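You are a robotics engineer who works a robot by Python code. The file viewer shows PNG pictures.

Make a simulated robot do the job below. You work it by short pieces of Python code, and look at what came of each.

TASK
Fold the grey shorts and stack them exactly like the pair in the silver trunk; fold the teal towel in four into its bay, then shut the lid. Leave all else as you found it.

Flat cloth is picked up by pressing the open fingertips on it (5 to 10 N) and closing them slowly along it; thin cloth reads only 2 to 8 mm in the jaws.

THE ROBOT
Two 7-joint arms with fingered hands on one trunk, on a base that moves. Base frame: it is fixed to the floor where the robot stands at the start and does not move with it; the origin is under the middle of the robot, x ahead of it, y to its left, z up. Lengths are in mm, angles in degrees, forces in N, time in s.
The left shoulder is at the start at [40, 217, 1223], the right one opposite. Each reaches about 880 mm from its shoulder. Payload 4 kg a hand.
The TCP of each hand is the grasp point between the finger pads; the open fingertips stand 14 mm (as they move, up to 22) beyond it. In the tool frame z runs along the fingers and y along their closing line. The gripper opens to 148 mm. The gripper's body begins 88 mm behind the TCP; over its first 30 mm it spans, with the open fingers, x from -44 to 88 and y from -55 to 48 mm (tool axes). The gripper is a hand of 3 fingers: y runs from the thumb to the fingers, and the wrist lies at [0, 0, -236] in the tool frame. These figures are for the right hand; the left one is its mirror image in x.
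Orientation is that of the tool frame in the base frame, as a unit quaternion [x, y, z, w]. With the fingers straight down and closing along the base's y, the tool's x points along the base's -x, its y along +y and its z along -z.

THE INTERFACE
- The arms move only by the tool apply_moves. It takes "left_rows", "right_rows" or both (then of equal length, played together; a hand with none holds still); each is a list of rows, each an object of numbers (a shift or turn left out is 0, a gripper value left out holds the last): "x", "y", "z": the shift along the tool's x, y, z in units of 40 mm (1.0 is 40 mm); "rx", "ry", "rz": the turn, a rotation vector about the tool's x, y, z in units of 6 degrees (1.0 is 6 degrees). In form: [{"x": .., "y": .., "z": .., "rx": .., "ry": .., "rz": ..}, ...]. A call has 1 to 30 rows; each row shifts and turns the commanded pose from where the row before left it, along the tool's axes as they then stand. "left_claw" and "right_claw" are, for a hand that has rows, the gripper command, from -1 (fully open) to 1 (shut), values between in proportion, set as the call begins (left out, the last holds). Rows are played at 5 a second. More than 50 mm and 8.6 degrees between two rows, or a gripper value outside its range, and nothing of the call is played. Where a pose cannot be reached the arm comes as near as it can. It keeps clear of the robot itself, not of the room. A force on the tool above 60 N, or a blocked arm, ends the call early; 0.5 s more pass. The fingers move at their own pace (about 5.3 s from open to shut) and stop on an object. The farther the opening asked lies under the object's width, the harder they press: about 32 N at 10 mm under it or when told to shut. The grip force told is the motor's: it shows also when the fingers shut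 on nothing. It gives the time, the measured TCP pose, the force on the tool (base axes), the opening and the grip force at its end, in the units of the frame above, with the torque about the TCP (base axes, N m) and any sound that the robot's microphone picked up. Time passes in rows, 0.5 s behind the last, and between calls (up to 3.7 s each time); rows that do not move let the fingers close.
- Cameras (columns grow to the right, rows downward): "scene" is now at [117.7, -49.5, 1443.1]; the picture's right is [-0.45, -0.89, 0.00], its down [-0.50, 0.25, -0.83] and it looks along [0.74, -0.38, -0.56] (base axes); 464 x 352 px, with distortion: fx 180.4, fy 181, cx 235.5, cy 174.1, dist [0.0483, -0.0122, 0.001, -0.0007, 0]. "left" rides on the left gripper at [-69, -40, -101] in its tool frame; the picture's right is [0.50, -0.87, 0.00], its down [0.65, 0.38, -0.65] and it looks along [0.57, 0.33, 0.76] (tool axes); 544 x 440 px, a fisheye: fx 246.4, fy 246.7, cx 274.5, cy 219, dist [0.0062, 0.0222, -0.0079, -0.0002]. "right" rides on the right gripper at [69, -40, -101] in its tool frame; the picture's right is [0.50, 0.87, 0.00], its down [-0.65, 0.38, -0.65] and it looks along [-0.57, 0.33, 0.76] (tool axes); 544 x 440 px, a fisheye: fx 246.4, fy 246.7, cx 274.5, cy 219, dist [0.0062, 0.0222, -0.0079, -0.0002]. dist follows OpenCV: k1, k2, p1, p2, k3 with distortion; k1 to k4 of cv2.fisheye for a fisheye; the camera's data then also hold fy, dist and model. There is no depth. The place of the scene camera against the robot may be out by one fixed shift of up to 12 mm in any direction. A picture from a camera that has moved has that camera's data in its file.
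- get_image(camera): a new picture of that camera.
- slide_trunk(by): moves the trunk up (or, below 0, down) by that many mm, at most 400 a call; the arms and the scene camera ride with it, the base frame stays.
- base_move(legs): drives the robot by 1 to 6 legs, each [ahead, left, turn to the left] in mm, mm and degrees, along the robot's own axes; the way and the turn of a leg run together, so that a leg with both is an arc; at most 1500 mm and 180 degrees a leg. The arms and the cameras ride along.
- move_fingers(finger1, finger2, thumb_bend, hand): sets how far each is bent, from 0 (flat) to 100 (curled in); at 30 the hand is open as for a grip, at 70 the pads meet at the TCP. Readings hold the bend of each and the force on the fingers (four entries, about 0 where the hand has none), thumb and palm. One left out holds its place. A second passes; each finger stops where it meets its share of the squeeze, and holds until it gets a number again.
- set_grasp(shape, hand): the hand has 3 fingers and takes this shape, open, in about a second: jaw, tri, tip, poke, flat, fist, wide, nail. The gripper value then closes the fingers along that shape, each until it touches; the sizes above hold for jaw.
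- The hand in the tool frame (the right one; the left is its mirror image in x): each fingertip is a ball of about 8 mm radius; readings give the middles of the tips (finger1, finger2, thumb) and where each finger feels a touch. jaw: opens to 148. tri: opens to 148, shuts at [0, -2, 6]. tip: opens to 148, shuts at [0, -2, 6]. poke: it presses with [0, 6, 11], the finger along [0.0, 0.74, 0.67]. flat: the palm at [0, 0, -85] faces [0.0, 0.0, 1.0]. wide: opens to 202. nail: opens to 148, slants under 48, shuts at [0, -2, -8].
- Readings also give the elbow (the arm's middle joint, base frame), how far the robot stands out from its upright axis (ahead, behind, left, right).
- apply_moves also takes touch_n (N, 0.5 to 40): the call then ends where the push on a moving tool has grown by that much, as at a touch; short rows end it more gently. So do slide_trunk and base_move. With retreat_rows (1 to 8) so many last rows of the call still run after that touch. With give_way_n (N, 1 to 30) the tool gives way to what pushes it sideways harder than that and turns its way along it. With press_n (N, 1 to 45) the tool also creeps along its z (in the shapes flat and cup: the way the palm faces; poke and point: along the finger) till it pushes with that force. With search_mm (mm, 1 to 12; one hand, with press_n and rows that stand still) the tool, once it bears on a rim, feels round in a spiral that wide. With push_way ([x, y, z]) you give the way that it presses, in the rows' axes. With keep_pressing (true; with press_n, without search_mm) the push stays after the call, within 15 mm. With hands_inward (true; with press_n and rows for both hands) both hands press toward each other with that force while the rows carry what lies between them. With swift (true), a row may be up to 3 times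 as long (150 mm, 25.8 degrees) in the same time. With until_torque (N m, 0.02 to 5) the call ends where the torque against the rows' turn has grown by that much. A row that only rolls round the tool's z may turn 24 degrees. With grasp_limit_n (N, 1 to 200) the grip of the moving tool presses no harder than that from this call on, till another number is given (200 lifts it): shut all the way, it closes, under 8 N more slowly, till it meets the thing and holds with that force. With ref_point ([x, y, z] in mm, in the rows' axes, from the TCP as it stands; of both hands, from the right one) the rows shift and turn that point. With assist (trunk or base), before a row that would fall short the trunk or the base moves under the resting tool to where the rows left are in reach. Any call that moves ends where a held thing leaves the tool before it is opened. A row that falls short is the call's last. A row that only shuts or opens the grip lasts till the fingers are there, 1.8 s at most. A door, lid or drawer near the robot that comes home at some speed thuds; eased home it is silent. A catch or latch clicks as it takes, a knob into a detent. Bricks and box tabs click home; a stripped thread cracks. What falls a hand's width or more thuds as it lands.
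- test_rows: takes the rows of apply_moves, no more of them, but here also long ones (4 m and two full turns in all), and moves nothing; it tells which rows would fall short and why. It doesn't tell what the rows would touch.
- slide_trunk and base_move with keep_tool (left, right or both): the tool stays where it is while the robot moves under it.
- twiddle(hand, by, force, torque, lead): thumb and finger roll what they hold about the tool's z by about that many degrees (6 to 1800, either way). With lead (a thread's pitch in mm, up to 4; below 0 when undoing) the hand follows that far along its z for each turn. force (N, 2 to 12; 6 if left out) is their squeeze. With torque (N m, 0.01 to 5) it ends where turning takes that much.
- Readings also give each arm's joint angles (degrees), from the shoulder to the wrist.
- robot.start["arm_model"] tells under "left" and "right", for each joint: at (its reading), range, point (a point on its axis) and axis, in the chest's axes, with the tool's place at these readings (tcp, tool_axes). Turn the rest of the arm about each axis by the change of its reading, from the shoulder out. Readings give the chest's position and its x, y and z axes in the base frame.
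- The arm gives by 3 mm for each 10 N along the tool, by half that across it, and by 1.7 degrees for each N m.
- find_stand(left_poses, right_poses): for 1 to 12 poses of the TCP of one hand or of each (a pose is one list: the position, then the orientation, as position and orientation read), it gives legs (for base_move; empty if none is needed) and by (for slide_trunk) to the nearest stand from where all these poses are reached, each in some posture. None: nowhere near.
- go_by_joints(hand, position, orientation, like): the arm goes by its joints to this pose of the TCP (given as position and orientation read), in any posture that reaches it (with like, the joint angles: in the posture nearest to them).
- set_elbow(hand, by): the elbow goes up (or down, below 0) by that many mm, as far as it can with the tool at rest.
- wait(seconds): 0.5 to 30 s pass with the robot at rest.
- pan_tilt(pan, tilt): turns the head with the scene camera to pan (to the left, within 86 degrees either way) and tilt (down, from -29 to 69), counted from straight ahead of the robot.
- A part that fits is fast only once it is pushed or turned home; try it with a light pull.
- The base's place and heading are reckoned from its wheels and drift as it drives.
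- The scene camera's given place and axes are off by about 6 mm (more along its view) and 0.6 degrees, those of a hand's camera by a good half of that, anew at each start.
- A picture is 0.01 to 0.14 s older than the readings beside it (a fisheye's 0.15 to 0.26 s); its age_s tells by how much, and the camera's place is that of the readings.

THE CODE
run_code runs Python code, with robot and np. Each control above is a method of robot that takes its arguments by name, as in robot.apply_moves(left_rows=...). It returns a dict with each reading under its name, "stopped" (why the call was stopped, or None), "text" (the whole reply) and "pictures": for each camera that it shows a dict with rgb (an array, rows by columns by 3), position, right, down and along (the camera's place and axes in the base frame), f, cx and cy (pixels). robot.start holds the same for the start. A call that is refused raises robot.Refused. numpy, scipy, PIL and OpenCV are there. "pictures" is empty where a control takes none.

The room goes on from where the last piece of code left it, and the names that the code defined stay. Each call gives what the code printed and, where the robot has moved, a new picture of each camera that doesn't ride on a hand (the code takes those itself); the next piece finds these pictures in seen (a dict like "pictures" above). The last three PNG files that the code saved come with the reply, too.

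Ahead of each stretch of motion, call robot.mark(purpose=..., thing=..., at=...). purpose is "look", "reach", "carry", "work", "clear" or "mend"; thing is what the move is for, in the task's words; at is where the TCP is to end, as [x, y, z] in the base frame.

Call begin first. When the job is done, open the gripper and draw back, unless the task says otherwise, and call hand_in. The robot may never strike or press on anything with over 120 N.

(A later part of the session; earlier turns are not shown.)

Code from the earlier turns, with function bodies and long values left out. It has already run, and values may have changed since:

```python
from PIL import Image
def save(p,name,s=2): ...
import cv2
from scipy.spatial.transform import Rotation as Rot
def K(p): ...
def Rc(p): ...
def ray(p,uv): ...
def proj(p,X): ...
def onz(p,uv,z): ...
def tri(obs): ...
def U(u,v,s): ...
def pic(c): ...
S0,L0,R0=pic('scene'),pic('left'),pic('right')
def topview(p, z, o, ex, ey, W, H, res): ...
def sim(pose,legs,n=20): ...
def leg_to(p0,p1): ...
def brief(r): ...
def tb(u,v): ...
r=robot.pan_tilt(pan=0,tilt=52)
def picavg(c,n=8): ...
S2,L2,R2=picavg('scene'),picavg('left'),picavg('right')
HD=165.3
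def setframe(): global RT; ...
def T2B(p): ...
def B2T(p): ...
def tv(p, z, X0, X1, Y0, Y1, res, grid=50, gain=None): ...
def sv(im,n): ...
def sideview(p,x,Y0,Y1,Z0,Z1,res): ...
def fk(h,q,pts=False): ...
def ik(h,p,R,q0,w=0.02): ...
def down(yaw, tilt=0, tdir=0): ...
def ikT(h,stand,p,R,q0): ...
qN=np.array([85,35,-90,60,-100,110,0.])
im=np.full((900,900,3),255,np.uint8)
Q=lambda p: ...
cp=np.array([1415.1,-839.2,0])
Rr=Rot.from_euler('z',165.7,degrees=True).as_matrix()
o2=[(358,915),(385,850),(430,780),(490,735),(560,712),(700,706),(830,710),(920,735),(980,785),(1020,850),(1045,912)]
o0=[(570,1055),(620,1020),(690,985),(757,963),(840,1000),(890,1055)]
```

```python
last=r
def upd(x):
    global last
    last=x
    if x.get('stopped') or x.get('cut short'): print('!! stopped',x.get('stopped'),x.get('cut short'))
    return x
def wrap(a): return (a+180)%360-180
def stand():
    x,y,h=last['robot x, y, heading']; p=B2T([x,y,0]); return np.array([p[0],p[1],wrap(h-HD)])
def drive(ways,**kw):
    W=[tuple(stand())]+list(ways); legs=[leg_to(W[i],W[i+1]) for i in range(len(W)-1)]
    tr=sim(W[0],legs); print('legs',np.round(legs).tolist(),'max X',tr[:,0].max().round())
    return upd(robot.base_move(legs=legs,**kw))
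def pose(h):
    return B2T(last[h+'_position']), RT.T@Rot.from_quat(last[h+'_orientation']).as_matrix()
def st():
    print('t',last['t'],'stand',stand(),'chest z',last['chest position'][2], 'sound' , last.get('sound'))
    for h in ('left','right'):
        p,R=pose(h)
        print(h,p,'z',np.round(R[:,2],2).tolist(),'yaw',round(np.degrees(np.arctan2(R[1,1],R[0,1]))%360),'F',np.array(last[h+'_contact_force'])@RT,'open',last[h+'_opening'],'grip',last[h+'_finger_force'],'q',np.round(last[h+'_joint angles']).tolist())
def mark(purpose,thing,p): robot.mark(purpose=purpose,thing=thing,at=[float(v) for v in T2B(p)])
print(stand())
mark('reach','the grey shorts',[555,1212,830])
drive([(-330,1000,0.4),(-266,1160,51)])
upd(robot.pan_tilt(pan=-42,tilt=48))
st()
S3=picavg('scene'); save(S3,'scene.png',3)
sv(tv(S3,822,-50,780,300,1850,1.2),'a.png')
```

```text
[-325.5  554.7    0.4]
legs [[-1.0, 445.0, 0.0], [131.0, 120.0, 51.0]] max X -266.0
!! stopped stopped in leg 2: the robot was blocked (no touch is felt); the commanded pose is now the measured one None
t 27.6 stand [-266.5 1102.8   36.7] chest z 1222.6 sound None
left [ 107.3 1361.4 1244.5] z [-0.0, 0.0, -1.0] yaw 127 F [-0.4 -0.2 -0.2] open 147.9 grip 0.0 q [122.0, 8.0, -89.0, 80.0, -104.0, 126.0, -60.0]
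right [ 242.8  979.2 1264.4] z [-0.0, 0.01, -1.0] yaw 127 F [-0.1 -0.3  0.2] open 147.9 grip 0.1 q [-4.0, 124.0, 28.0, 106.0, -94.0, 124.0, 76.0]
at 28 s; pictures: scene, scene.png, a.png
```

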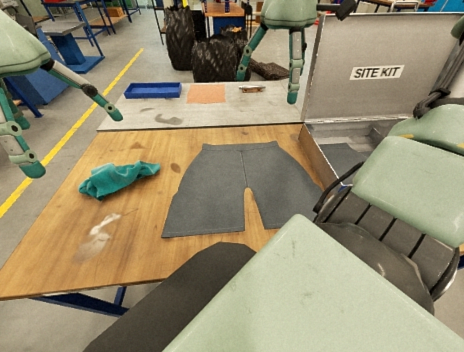

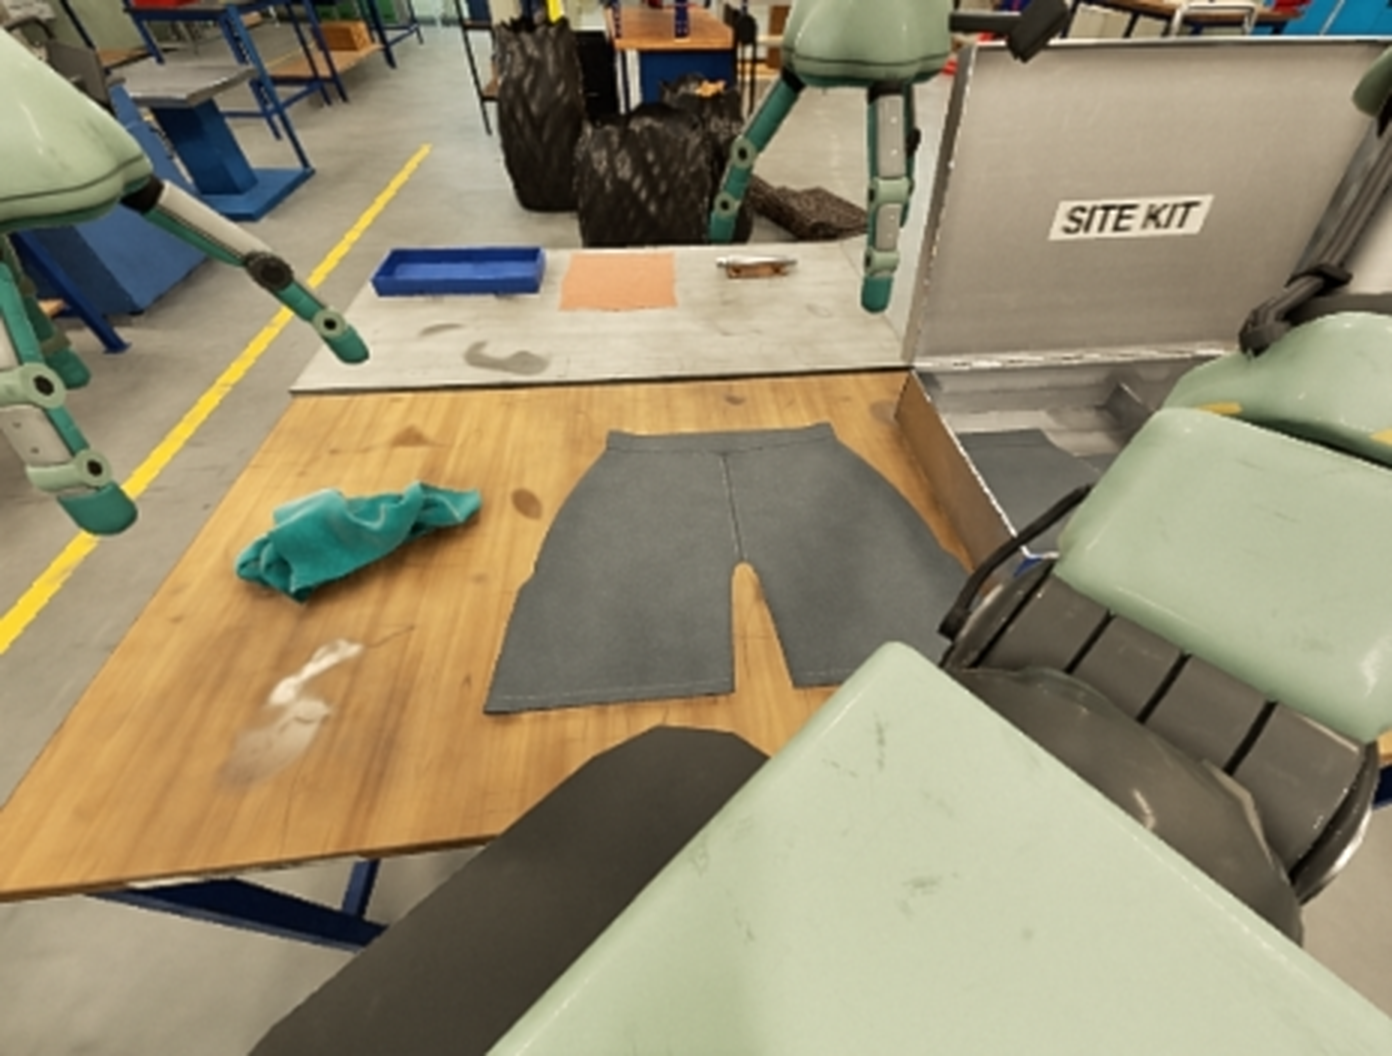

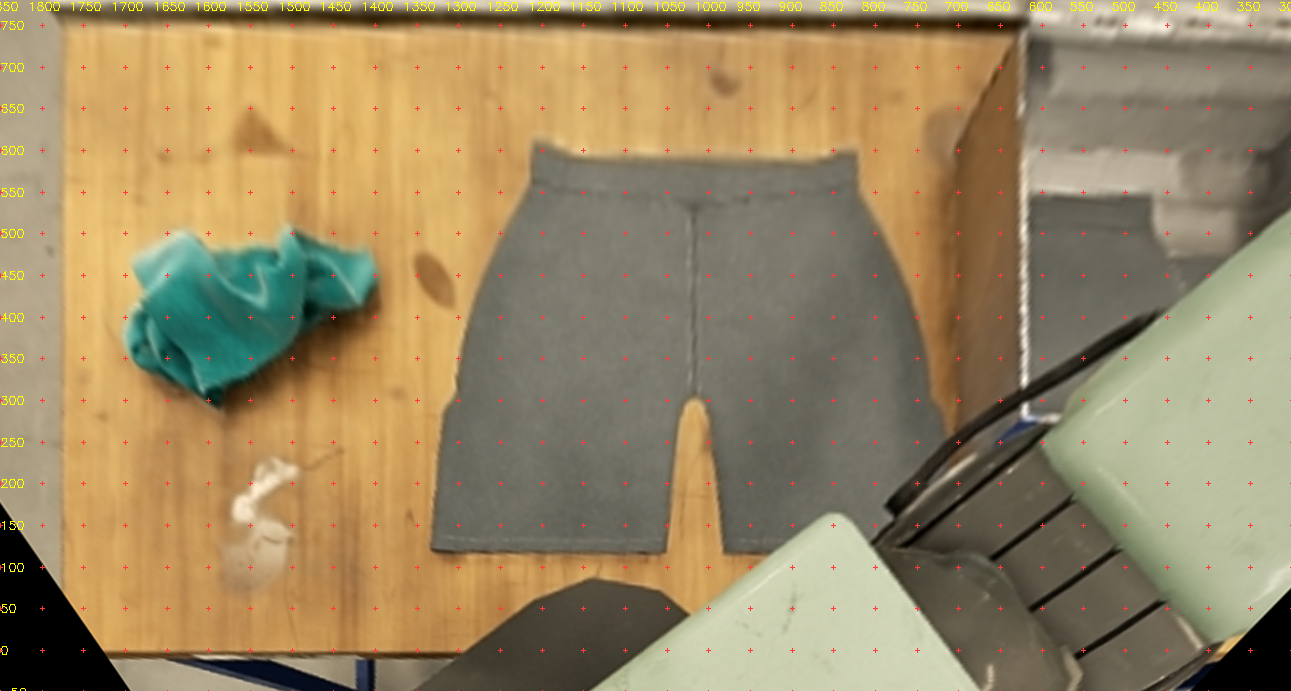

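```python
O=T2B([0,-20,0]); print(stand())
def colgap(tr):
    tr=np.atleast_2d(tr); th=np.radians(tr[:,2]); return (-4-(tr[:,0]+216*np.abs(np.cos(th))+150*np.abs(np.sin(th)))).min()
print('gap now',colgap(stand()))
A1=(-282,1165,46,1110); print(colgap(A1[:3]))
def chk(stn,pl,Rl,pr,Rr):
    a=ikT('left',stn,pl,Rl,qN); b=ikT('right',stn,pr,Rr,qN)
    X,Y,th,Z=stn; Rs=Rot.from_euler('z',th,degrees=True).as_matrix()
    el=[Rs@fk(h,q[0],True)[2][3]+[X,Y,Z] for h,q in(('left',a),('right',b))]
    print('L',a[0].round(),round(a[1],1),'elbow',el[0].round(),'| R',b[0].round(),round(b[1],1),'elbow',el[1].round())
chk(A1,(142,1328,830),down(195),(570,1196,830),down(193,12,13))
chk(A1,(142,1328,880),down(195),(570,1196,880),down(193,12,13))
chk(A1,(142,1255,1000),down(195,18,-44),(570,1150,930),down(193,25,13))
A2=(-245,925,0,1110)
chk(A2,(142,1085,1000),down(180,0,0),(570,980,930),down(193,48,18))
chk(A2,(142,750,840),down(180,0,0),(570,875,840),down(193,40,18))
chk(A2,(142,750,840),down(180,20,90),(570,875,840),down(193,45,35))
```

```text
[-266.5 1122.8   36.7]
gap now -0.366291996781257
20.05282193005891
L [  87.  -17.  -96.   73. -123.  102.   27.] 0.0 elbow [ -82. 1494. 1092.] | R [  86.   45.  -95.   27. -112.   86.   -9.] 0.0 elbow [ 261. 1077. 1088.]
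L [  93.  -17.  -93.   74. -119.  105.   26.] 0.0 elbow [ -82. 1495. 1128.] | R [  92.   46.  -97.   30. -115.   91.  -10.] 0.0 elbow [ 262. 1071. 1117.]
L [  98.  -14.  -78.   86. -117.  100.   39.] 0.0 elbow [ -93. 1509. 1167.] | R [  94.   65.  -90.   64. -129.   87.    8.] 0.0 elbow [ 252.  950. 1124.]
L [ 104.   40.  -82.  122. -114.  122.   42.] 0.0 elbow [  81. 1354. 1187.] | R [  88.  -12.  -91.   17. -115.   48.    9.] 0.1 elbow [ 141.  818. 1098.]
L [  84.  -13.  -91.   83. -131.  110.   61.] 0.0 elbow [ 137. 1029. 1078.] | R [  81.   -6.  -88.   11. -106.   49.   -9.] 1.0 elbow [ 148.  776. 1059.]
L [  83.  -21.  -90.   72. -146.  133.   44.] 16.0 elbow [ 118.  985. 1070.] | R [ 79.  -1. -77.  11. -94.  48. -25.] 2.5 elbow [ 150.  749. 1051.]
at 28 s; pictures: none, as the robot has not moved
```

```python
def quatB(R): return [float(v) for v in Rot.from_matrix(RT@R).as_quat()]
def gbj(h,p,R,like=None):
    kw={} if like is None else dict(like=[float(v) for v in like])
    return upd(robot.go_by_joints(hand=h,position=[float(v) for v in T2B(p)],orientation=quatB(R),**kw))
mark('reach','the grey shorts',[545,1190,960])
drive([(-283,1165,46)])
upd(robot.slide_trunk(by=-112))
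s=(*stand(),last['chest position'][2])
Rw=down(193,12,13)
q=ikT('right',s,(530,1185,980),Rw,qN); print(q)
gbj('right',(530,1185,980),Rw,q[0])
st(); print(colgap(stand()))
R4=picavg('right',4); save(R4,'right.png')
```

```text
legs [[15.0, 43.0, 9.0]] max X -266.0
(array([ 105.4,   54.8, -100.3,   50.9, -123.6,  105.4,   -4.7]), np.float64(0.0018815734482460769), np.float64(0.0005005090138289338))
t 36.9 stand [-285.9 1161.5   46.3] chest z 1110.5 sound None
left [  43.7 1478.6 1133. ] z [-0.0, 0.0, -1.0] yaw 136 F [-0.2 -0.1 -0.7] open 147.9 grip 0.0 q [122.0, 8.0, -89.0, 80.0, -104.0, 125.0, -59.0]
right [ 530.4 1185.5  980.2] z [0.2, 0.05, -0.98] yaw 193 F [0.1 0.2 0.4] open 147.9 grip 0.1 q [106.0, 57.0, -99.0, 56.0, -126.0, 107.0, -3.0]
24.250093152539762
at 37 s; pictures: scene, right.png
```

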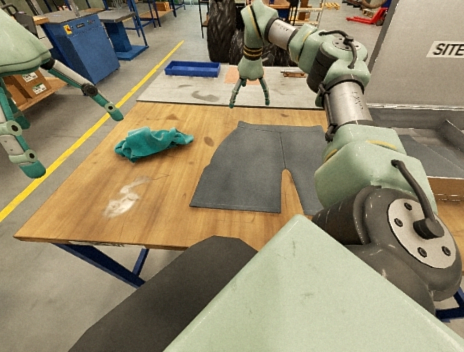

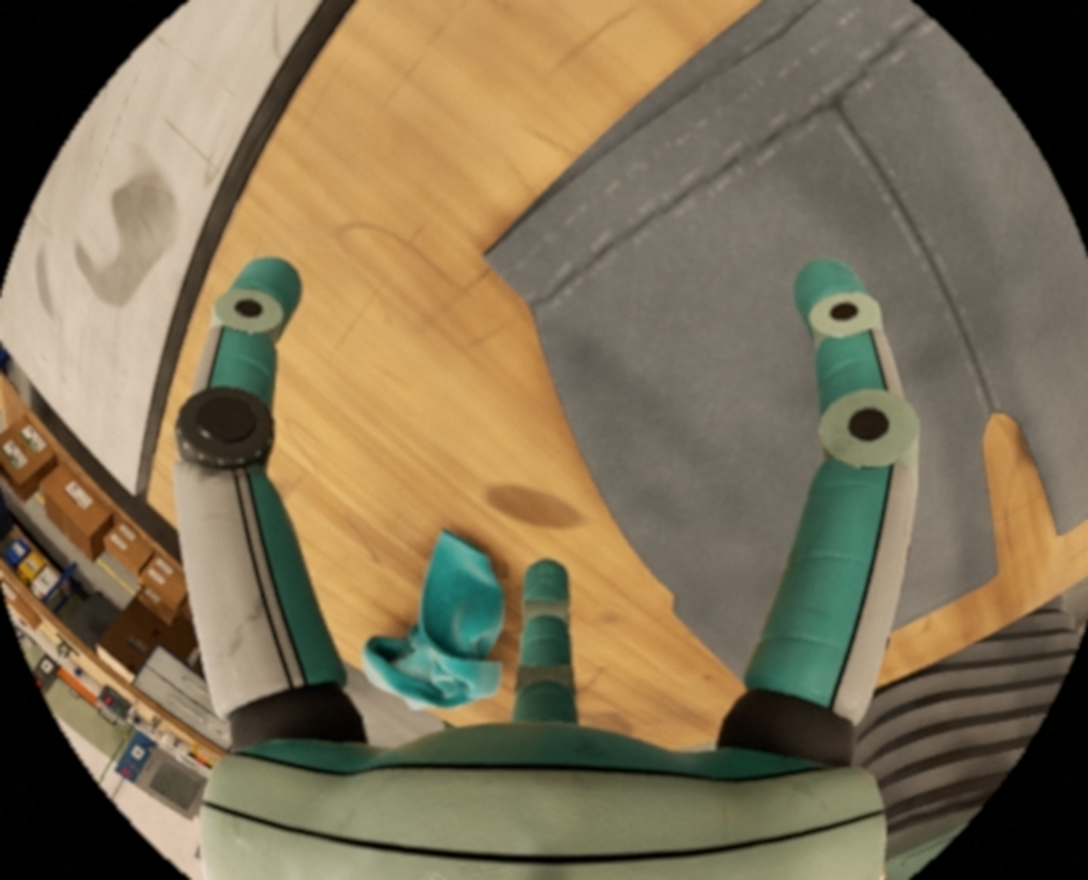

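```python
S4=picavg('scene'); L4=picavg('left',4)
save(S4,'scene.png',3)
sv(np.hstack([tv(R4,826,80,680,950,1420,.7),tv(S4,826,80,680,950,1420,.7)]),'a.png')
```

```text
at 37 s; pictures: scene.png, a.png
```

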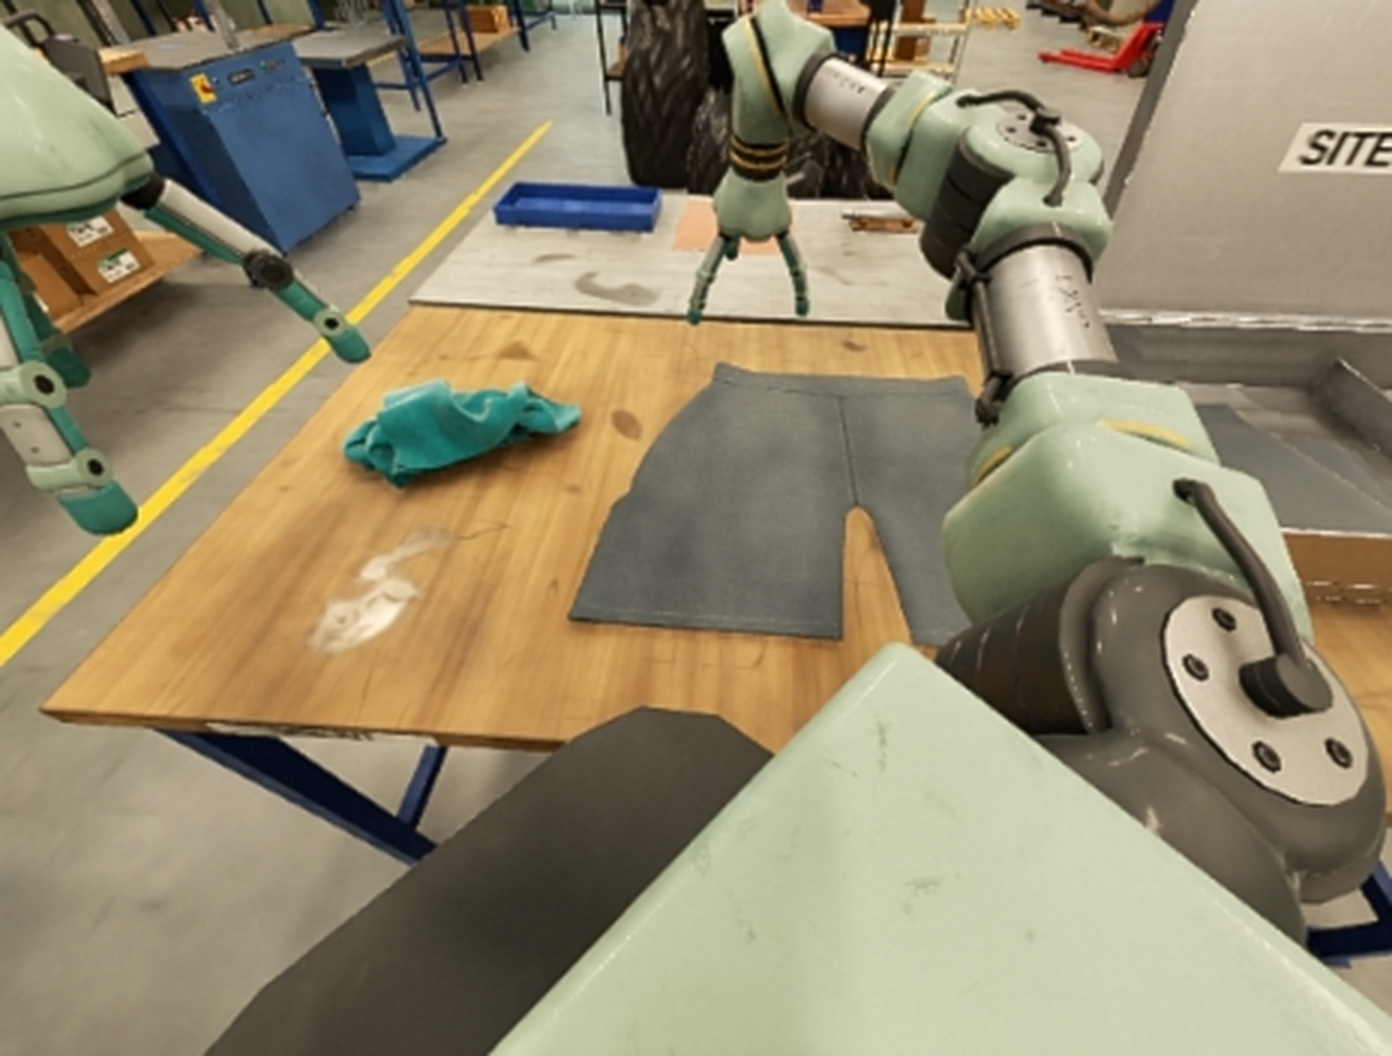

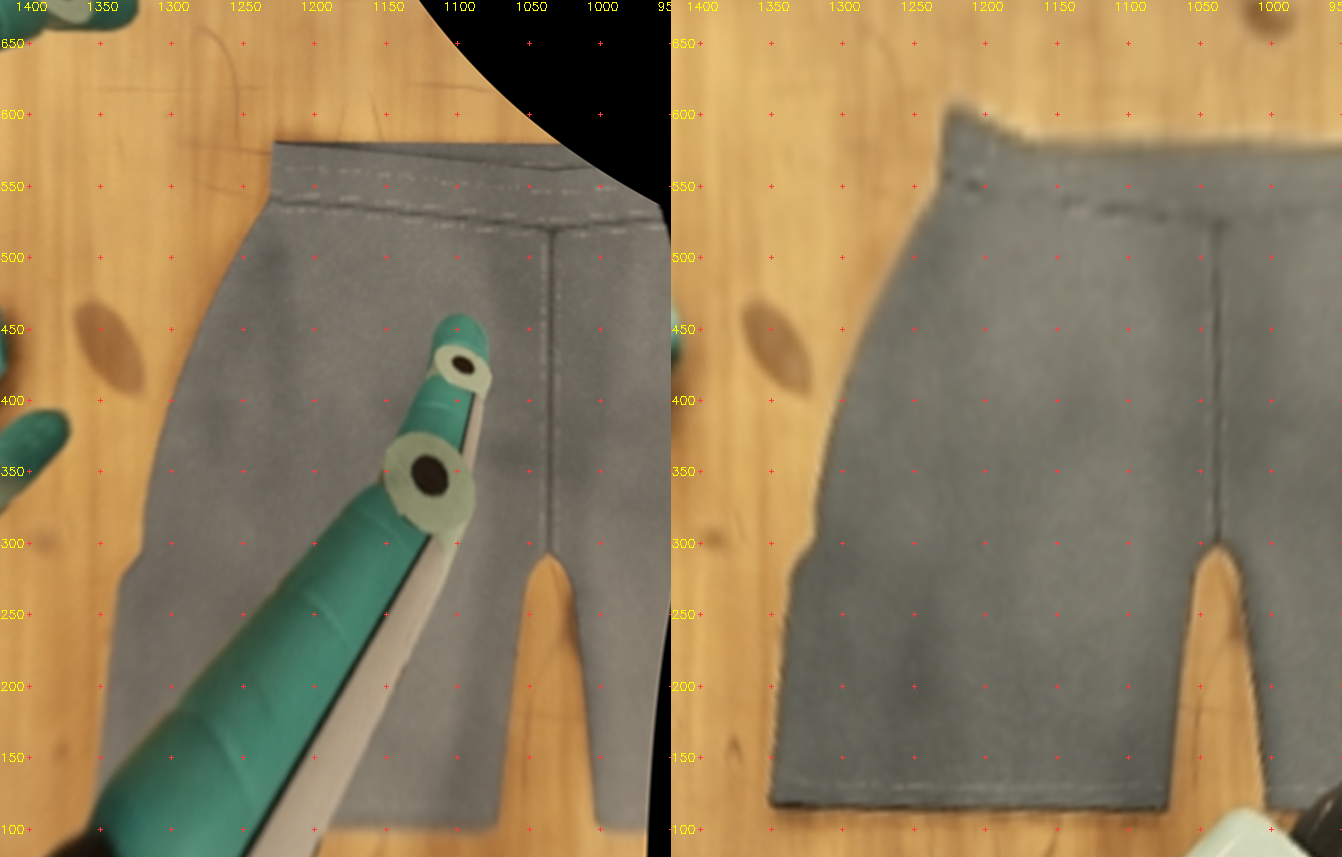

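```python
from scipy.interpolate import CubicSpline, PchipInterpolator
from scipy.spatial.transform import Slerp
def claw(o): return float(np.clip(1-2*o/148.,-1,1))
def track(h,keys,n,ease=True,ts=None):
    # keys: list of (pos,R or None); smooth path from the present pose
    p0,R0=pose(h); P=[p0];Rs=[R0]
    for p,R in keys: P.append(np.array(p,float)); Rs.append(Rs[-1] if R is None else R)
    P=np.array(P)
    if ts is None:
        d=np.array([max(np.linalg.norm(P[i+1]-P[i]),5*np.degrees(Rot.from_matrix(Rs[i].T@Rs[i+1]).magnitude()),1e-3) for i in range(len(P)-1)])
        t=np.r_[0,np.cumsum(d)]/d.sum()
    else: t=np.r_[0,ts]
    s=np.linspace(0,1,n+1)
    if ease: s=0.45*s+0.55*(3*s**2-2*s**3)
    s=np.clip(s,0,1)
    pp=PchipInterpolator(t,P)(s) if len(P)>2 else P[0]+s[:,None]*(P[1]-P[0])
    RR=Slerp(t,Rot.from_matrix(np.array(Rs)))(np.clip(s,t[0],t[-1])).as_matrix()
    return pp,RR
def torows(pp,RR):
    rows=[]
    for i in range(len(pp)-1):
        d=RR[i].T@(pp[i+1]-pp[i])/40; w=np.degrees(Rot.from_matrix(RR[i].T@RR[i+1]).as_rotvec())/6
        rows.append(dict(zip(['x','y','z','rx','ry','rz'],[round(float(v),5) for v in np.r_[d,w]])))
    return rows
def plan(L=None,R=None,n=None,vmax=44,wmax=8,ease=True,ts=None,hold=0):
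    for m in ([n] if n else range(2,31)):
        out={};ok=True
        for h,k in (('left',L),('right',R)):
            if k is None: continue
            rows=torows(*track(h,k,m,ease,ts)); out[h+'_rows']=rows+[{} for i in range(hold)]
            if max(40*np.linalg.norm([w['x'],w['y'],w['z']]) for w in rows)>vmax or max(6*np.linalg.norm([w['rx'],w['ry'],w['rz']]) for w in rows)>wmax: ok=False
        if ok or n: return out
    raise Exception('too long')
def test(pl):
    t=robot.test_rows(**pl); print('TEST',t['text']); return t
def go(pl,lo=None,ro=None,**kw):
    if lo is not None: kw['left_claw']=claw(lo)
    if ro is not None: kw['right_claw']=claw(ro)
    x=upd(robot.apply_moves(**pl,**kw)); return x
def tips(h):
    p,R=pose(h); return p+np.array(last[h+'_fingertips'])@R.T
Rh=down(195)
pl=plan(L=[((110,1370,960),down(185)),((138,1326,872),Rh)],R=[((560,1190,900),Rw),((567,1192,872),Rw)],n=16)
test(pl); print(len(pl['left_rows']))
```

```text
TEST every row is in reach
left fingertips at the last pose, as now bent (base frame): [[819.0, -1519.0, 867.0], [818.0, -1377.0, 868.0], [695.0, -1448.0, 868.0]]
right fingertips at the last pose, as now bent (base frame): [[437.0, -1139.0, 858.0], [433.0, -1281.0, 858.0], [315.0, -1207.0, 883.0]]
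16
at 37 s; pictures: scene
```

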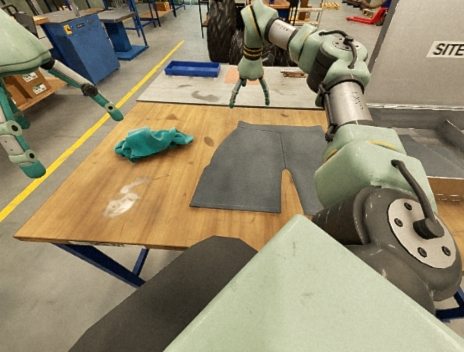

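```python
mark('reach','the left corners of the grey shorts',[567,1192,835])
go(pl,lo=52,ro=52); st()
print(last['left_fingertips'],last['right_fingertips'],last['left_bend'])
print(tips('left'),tips('right'))
L5,R5=picavg('left',3),picavg('right',3); save(L5,'left.png'); save(R5,'right.png')
sv(np.hstack([tv(L5,826,20,300,1200,1450,.4),tv(R5,826,420,700,1080,1330,.4)]),'a.png')
```

```text
t 41.3 stand [-285.9 1161.5   46.3] chest z 1111.0 sound None
left [ 137.4 1325.2  873.5] z [-0.0, -0.0, -1.0] yaw 195 F [-0.1  0.1  0.3] open 50.8 grip 0.0 q [90.0, -15.0, -90.0, 77.0, -125.0, 109.0, 26.0]
right [ 566.8 1191.7  872. ] z [0.2, 0.05, -0.98] yaw 193 F [0.3 0.1 0.4] open 51.3 grip 0.1 q [91.0, 51.0, -94.0, 40.0, -119.0, 92.0, -5.0]
[[-29.3, 16.8, 5.4], [28.6, 17.3, 6.1], [-0.2, -33.2, 6.4]] [[29.2, 17.2, 6.1], [-28.9, 15.7, 5.9], [0.3, -33.2, 5.8]] [56.0, 56.0, 56.0]
[[ 113.6 1349.2  868. ]
 [ 128.  1293.1  867.5]
 [ 169.4 1333.9  867.1]] [[ 558.3 1159.8  862.4]
 [ 546.5 1216.7  863. ]
 [ 599.7 1199.   873.2]]
at 41 s; pictures: scene, left.png, right.png, a.png
```

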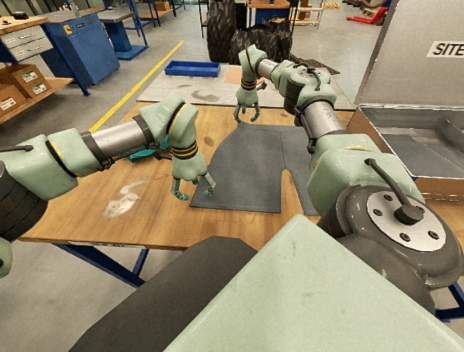

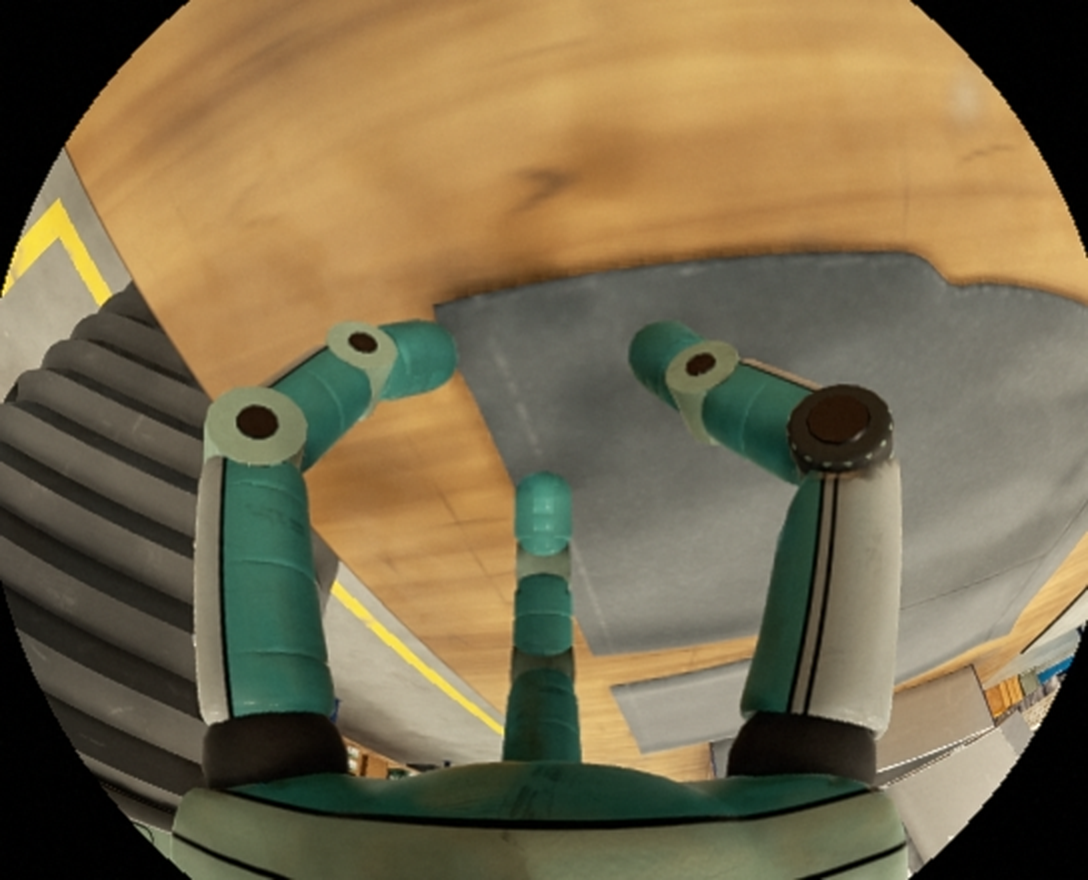

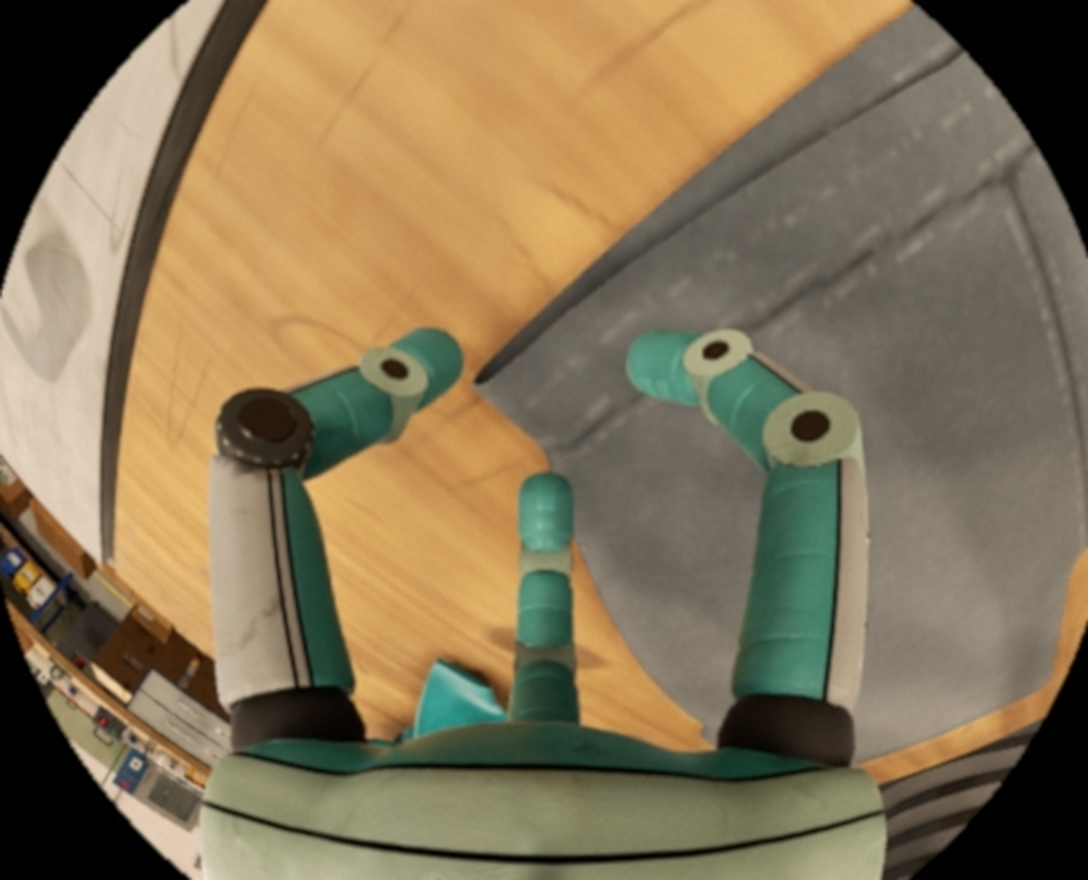

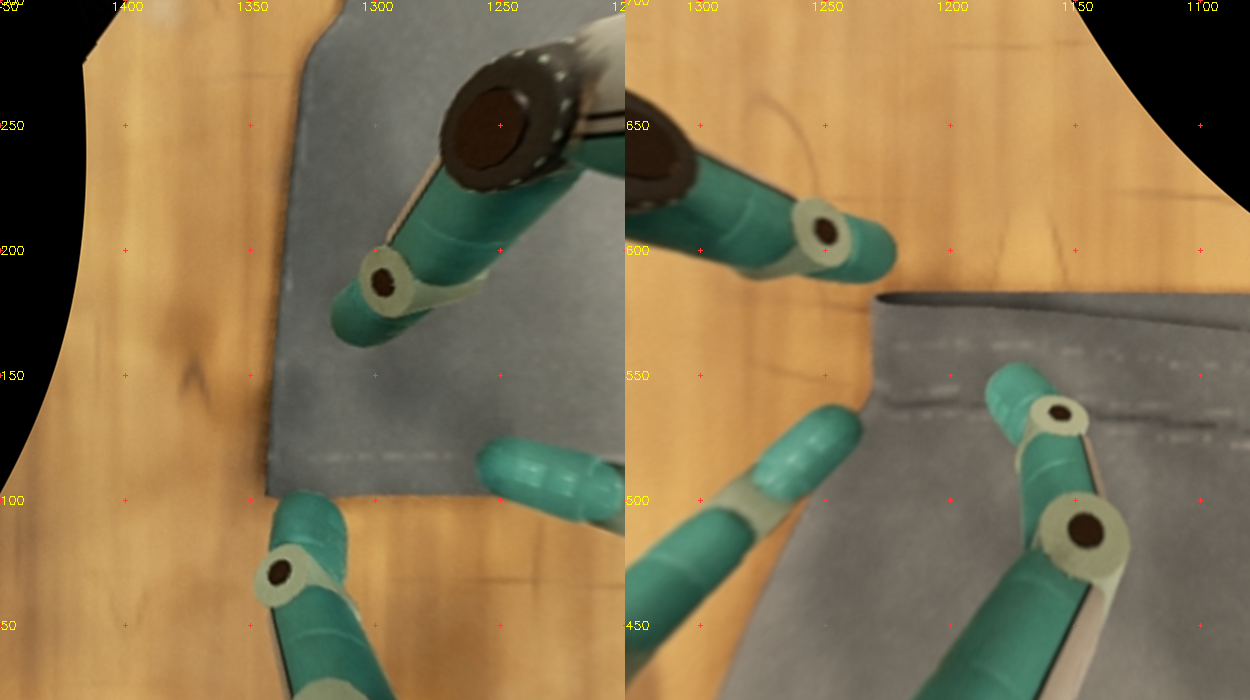

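```python
pl=plan(L=[((137,1318,852),Rh)],R=[((569,1194,855),Rw)],n=3,hold=7)
go(pl,press_n=7); st(); print(tips('left'),tips('right'))
print({k:v for k,v in last.items() if 'finger forces' in k or 'touch' in k or 'press' in k})
print(last['text'][-600:])
```

```text
t 44.0 stand [-285.9 1161.5   46.3] chest z 1111.0 sound None
left [ 136.8 1318.5  836.8] z [0.0, 0.0, -1.0] yaw 195 F [0.4 0.1 5.6] open 53.4 grip 0.0 q [86.0, -16.0, -92.0, 76.0, -127.0, 106.0, 28.0]
right [ 572.3 1194.7  841.4] z [0.2, 0.04, -0.98] yaw 193 F [-0.7 -0.3  6.3] open 53.4 grip 0.2 q [87.0, 47.0, -92.0, 32.0, -117.0, 88.0, -8.0]
[[ 113.  1343.3  831.4]
 [ 127.9 1285.5  831.9]
 [ 168.8 1327.3  830.4]] [[ 564.2 1163.2  832.5]
 [ 550.5 1219.4  833. ]
 [ 605.2 1202.   842.5]]
{'left_finger forces': [0.0, 0.0, 0.0, 0.1, 0.1, 0.1], 'right_finger forces': [0.0, 0.0, 0.0, 0.1, 0.1, 0.1]}
8, 16.6, 5.8], [-29.1, 17.0, 4.8], [0.3, -33.2, 5.8]]
right_joint angles: [86.8, 46.9, -92.4, 31.6, -117.1, 88.4, -7.6]
right_elbow: [717.0, -1165.0, 1095.0]
left joints allow a turn about the tool's z of: [200.0, -160.0]
right joints allow a turn about the tool's z of: [180.0, -160.0]
trunk travel left (down, up): [-282.0, 224.0]
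robot x, y, heading: [1227.9, -1396.7, -148.4]
stands out: [670.0, 280.0, 280.0, 690.0]
chest position: [1218.8, -1398.2, 1111.0]
chest axes: [[-0.853, -0.5218, -0.0036], [0.5218, -0.8531, 0.002], [-0.0041, -0.0002, 1.0]]
head pan, tilt: [-42.0, 47.9]
stops so far: 1
at 44 s; pictures: scene
```

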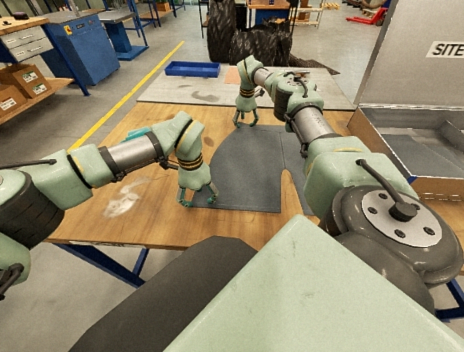

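```python
pL,RL=pose('left');pR,RR_=pose('right')
pl=plan(L=[(pL+[15,-8,0],None)],R=[(pR+[-11,-8,-2.5],None)],n=9,ease=False,hold=4)
go(pl,lo=0,ro=0,press_n=7); st(); print(tips('left'),tips('right'))
print({k:v for k,v in last.items() if 'finger forces' in k or 'touch' in k or 'press' in k})
L6,R6=picavg('left',3),picavg('right',3); save(L6,'left.png'); save(R6,'right.png')
```

```text
t 47.1 stand [-285.8 1161.4   46.3] chest z 1111.0 sound None
left [ 152.1 1310.2  836.9] z [0.0, 0.0, -1.0] yaw 195 F [-0.6 -1.   4.8] open 9.3 grip 32.7 q [86.0, -19.0, -93.0, 71.0, -126.0, 106.0, 26.0]
right [ 561.5 1185.3  839.4] z [0.21, 0.04, -0.98] yaw 193 F [ 0.1 -0.9  7.4] open 6.7 grip 32.0 q [87.0, 52.0, -93.0, 43.0, -119.0, 88.0, -1.0]
[[ 148.6 1317.3  832.4]
 [ 153.1 1299.8  832.7]
 [ 164.1 1313.6  831.9]] [[ 559.2 1177.1  833.6]
 [ 553.6 1193.5  835.6]
 [ 568.5 1187.   836.2]]
{'left_finger forces': [0.1, 0.1, 0.0, 0.1, 0.0, 0.0], 'right_finger forces': [0.0, 0.0, 0.0, 0.0, 0.0, 0.0]}
at 47 s; pictures: scene, left.png, right.png
```

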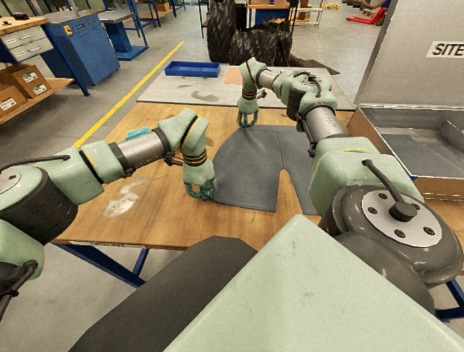

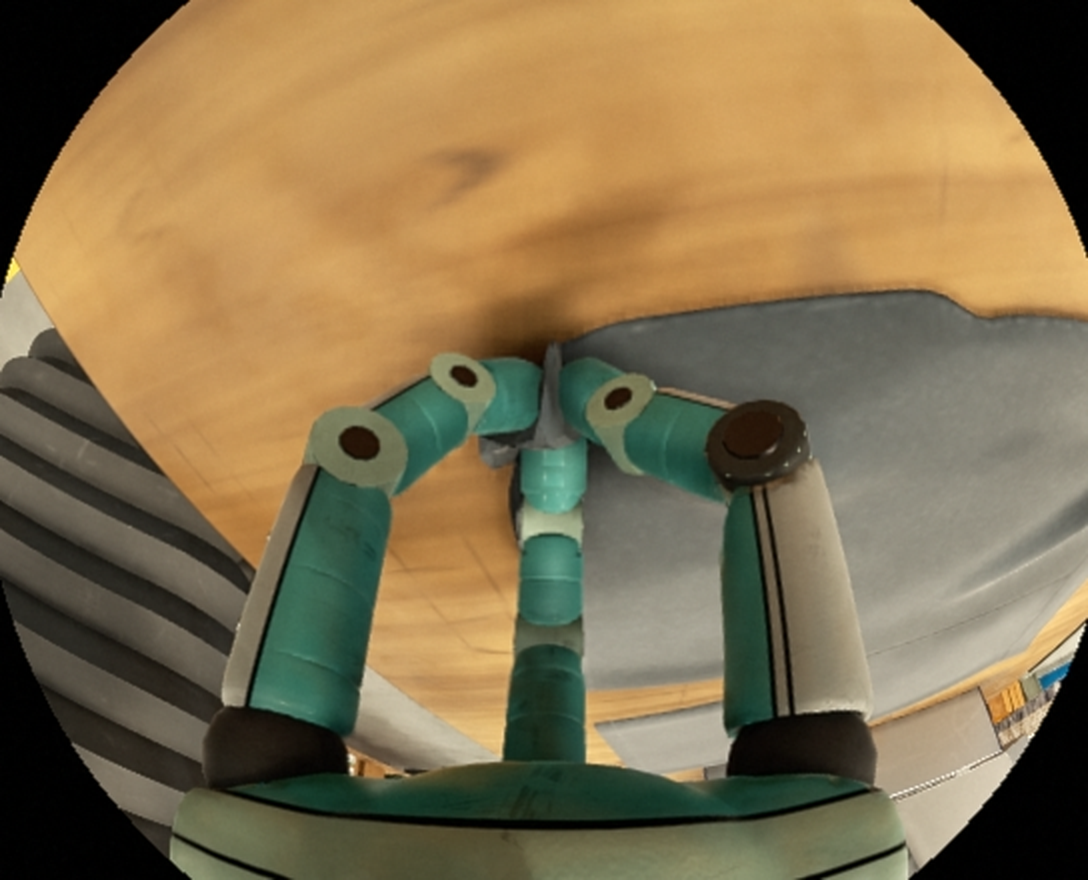

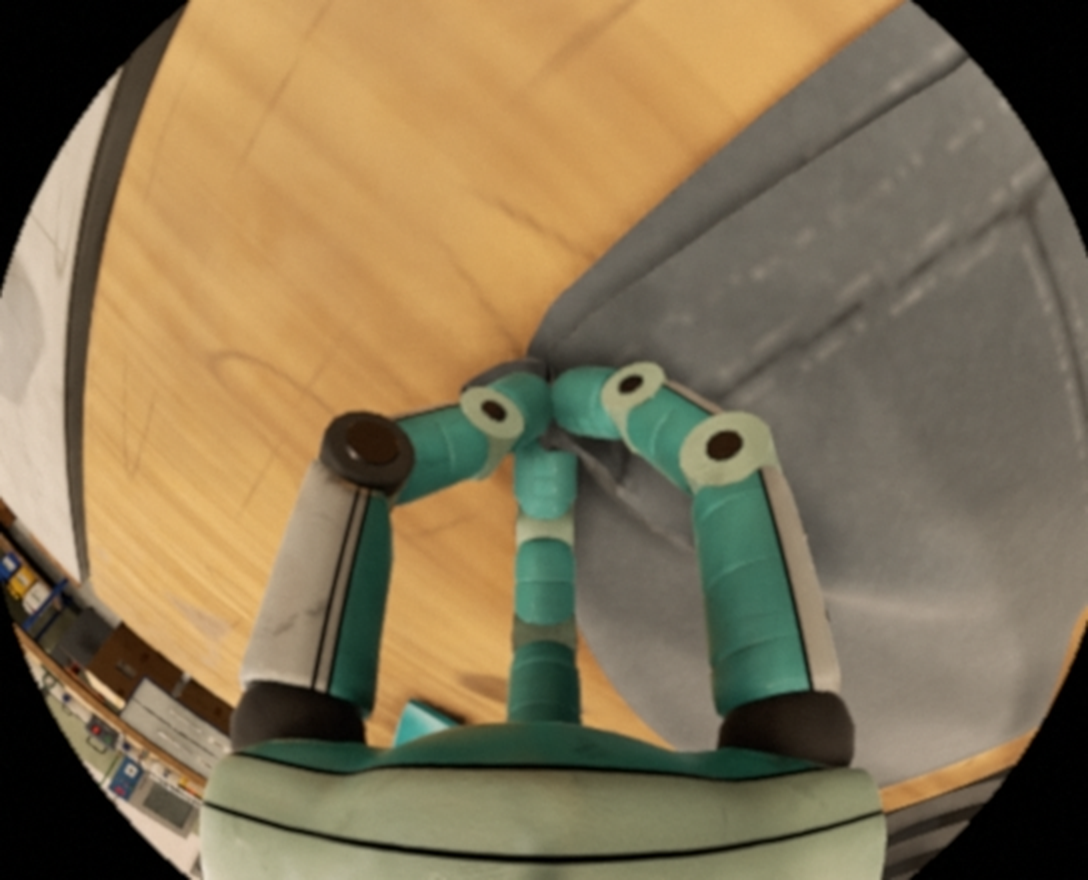

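```python
S6=picavg('scene'); 
sv(np.hstack([tv(S6,825,50,680,900,1420,.75),tv(R6,825,50,680,900,1420,.75)]),'a.png')
def crop(p,u0,v0,u1,v1,s):
    return np.array(Image.fromarray(p['rgb'][v0:v1,u0:u1]).resize(((u1-u0)*s,(v1-v0)*s),Image.LANCZOS))
sv(np.hstack([crop(L6,210,140,340,280,5),crop(R6,210,140,340,280,5)]),'b.png')
```

```text
at 47 s; pictures: a.png, b.png
```

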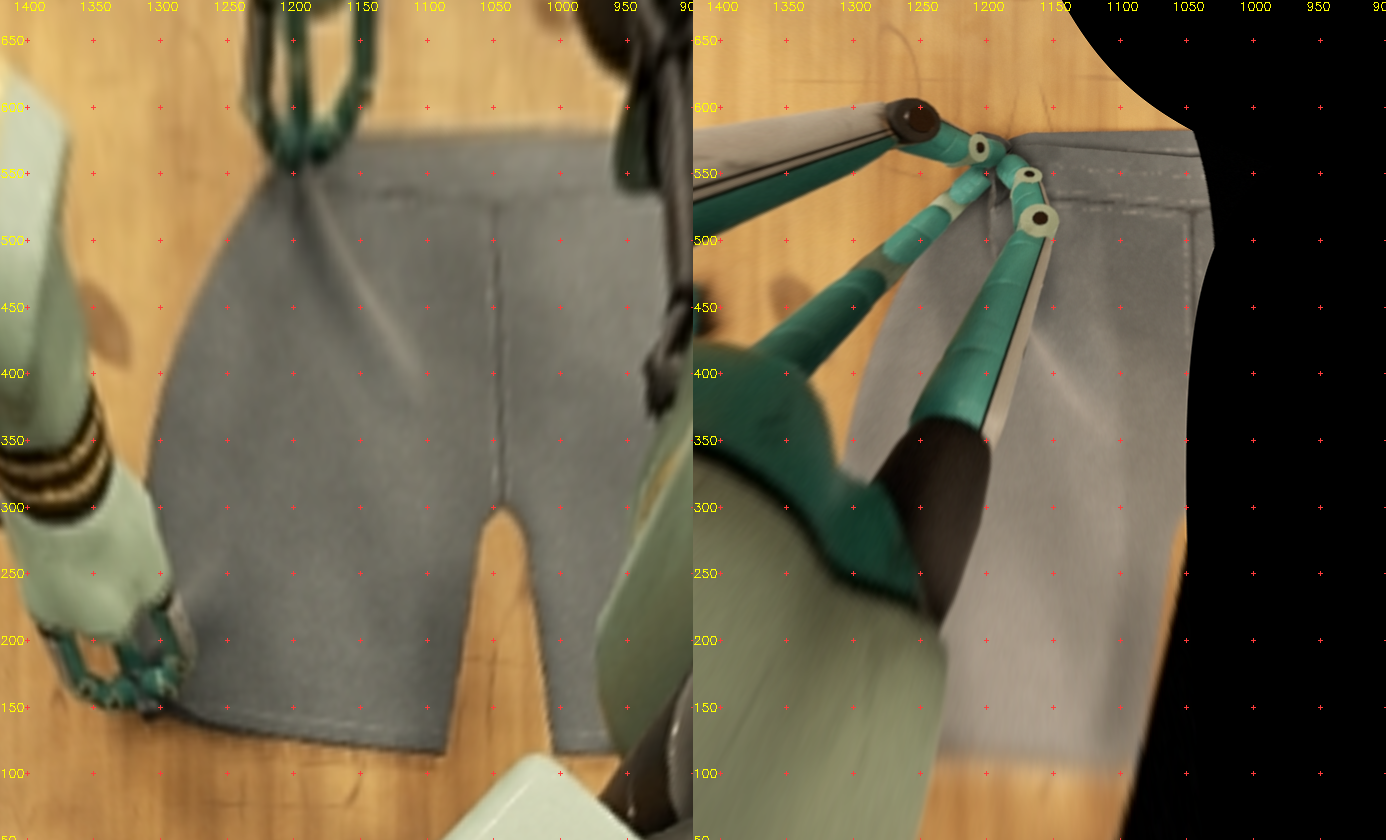

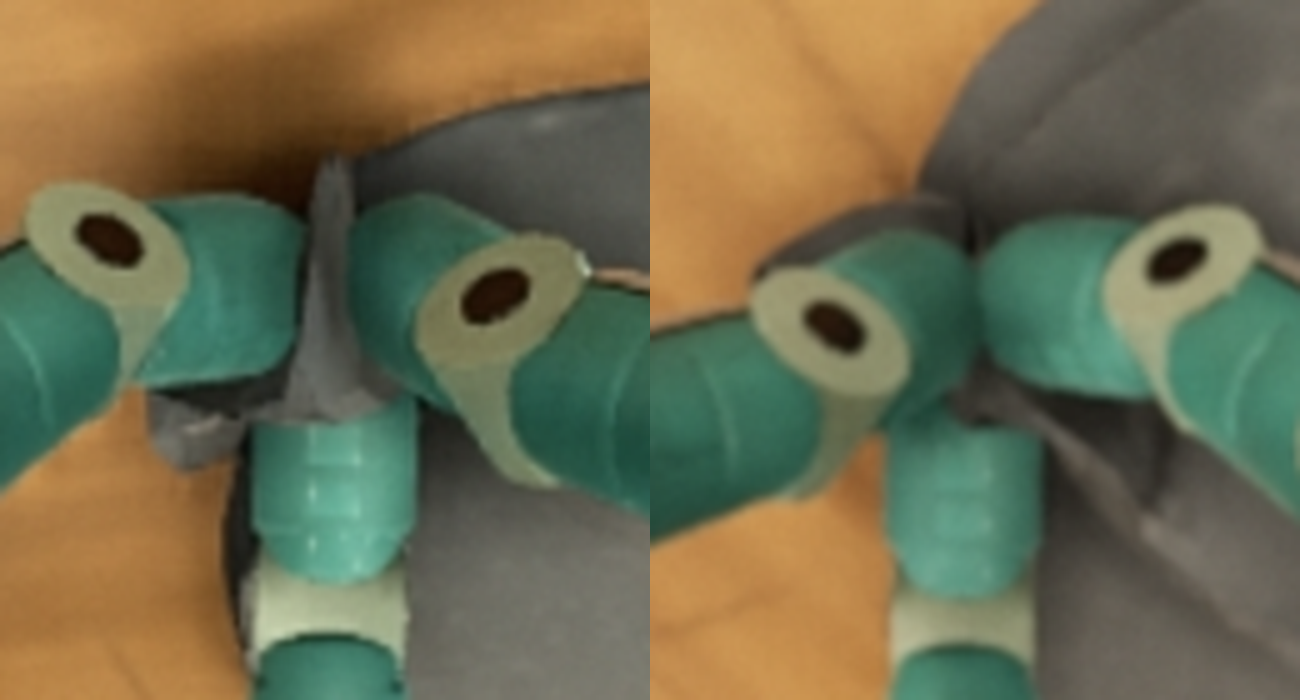

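```python
pl=plan(L=[((152,1285,905),down(195,5,-44)),((152,1222,1008),down(195,17,-44))],R=[((561,1172,875),down(193,16,13)),((561,1140,928),down(193,26,13))],n=10)
t=test(pl)
if 'every row is in reach' in t['text']:
    mark('work','fold the grey shorts lengthwise',[561,910,845])
    go(pl); st()
    L7,R7,S7=picavg('left',3),picavg('right',3),picavg('scene',4); save(L7,'left.png'); save(R7,'right.png'); save(S7,'scene.png',3)
```

```text
TEST every row is in reach
left fingertips at the last pose, as now bent (base frame): [[791.0, -1349.0, 999.0], [791.0, -1333.0, 1004.0], [777.0, -1343.0, 1003.0]]
right fingertips at the last pose, as now bent (base frame): [[417.0, -1154.0, 918.0], [418.0, -1172.0, 919.0], [407.0, -1161.0, 923.0]]
t 49.5 stand [-285.9 1161.5   46.3] chest z 1111.3 sound None
left [ 151.7 1221.6 1005.8] z [0.21, -0.2, -0.96] yaw 196 F [ 0.9 -0.4 -1.8] open 9.0 grip 31.8 q [97.0, -20.0, -73.0, 82.0, -124.0, 108.0, 38.0]
right [ 560.2 1140.3  924.7] z [0.42, 0.1, -0.9] yaw 193 F [-0.2  0.6  0. ] open 6.7 grip 30.9 q [95.0, 69.0, -92.0, 72.0, -130.0, 86.0, 13.0]
at 50 s; pictures: scene, left.png, right.png, scene.png
```

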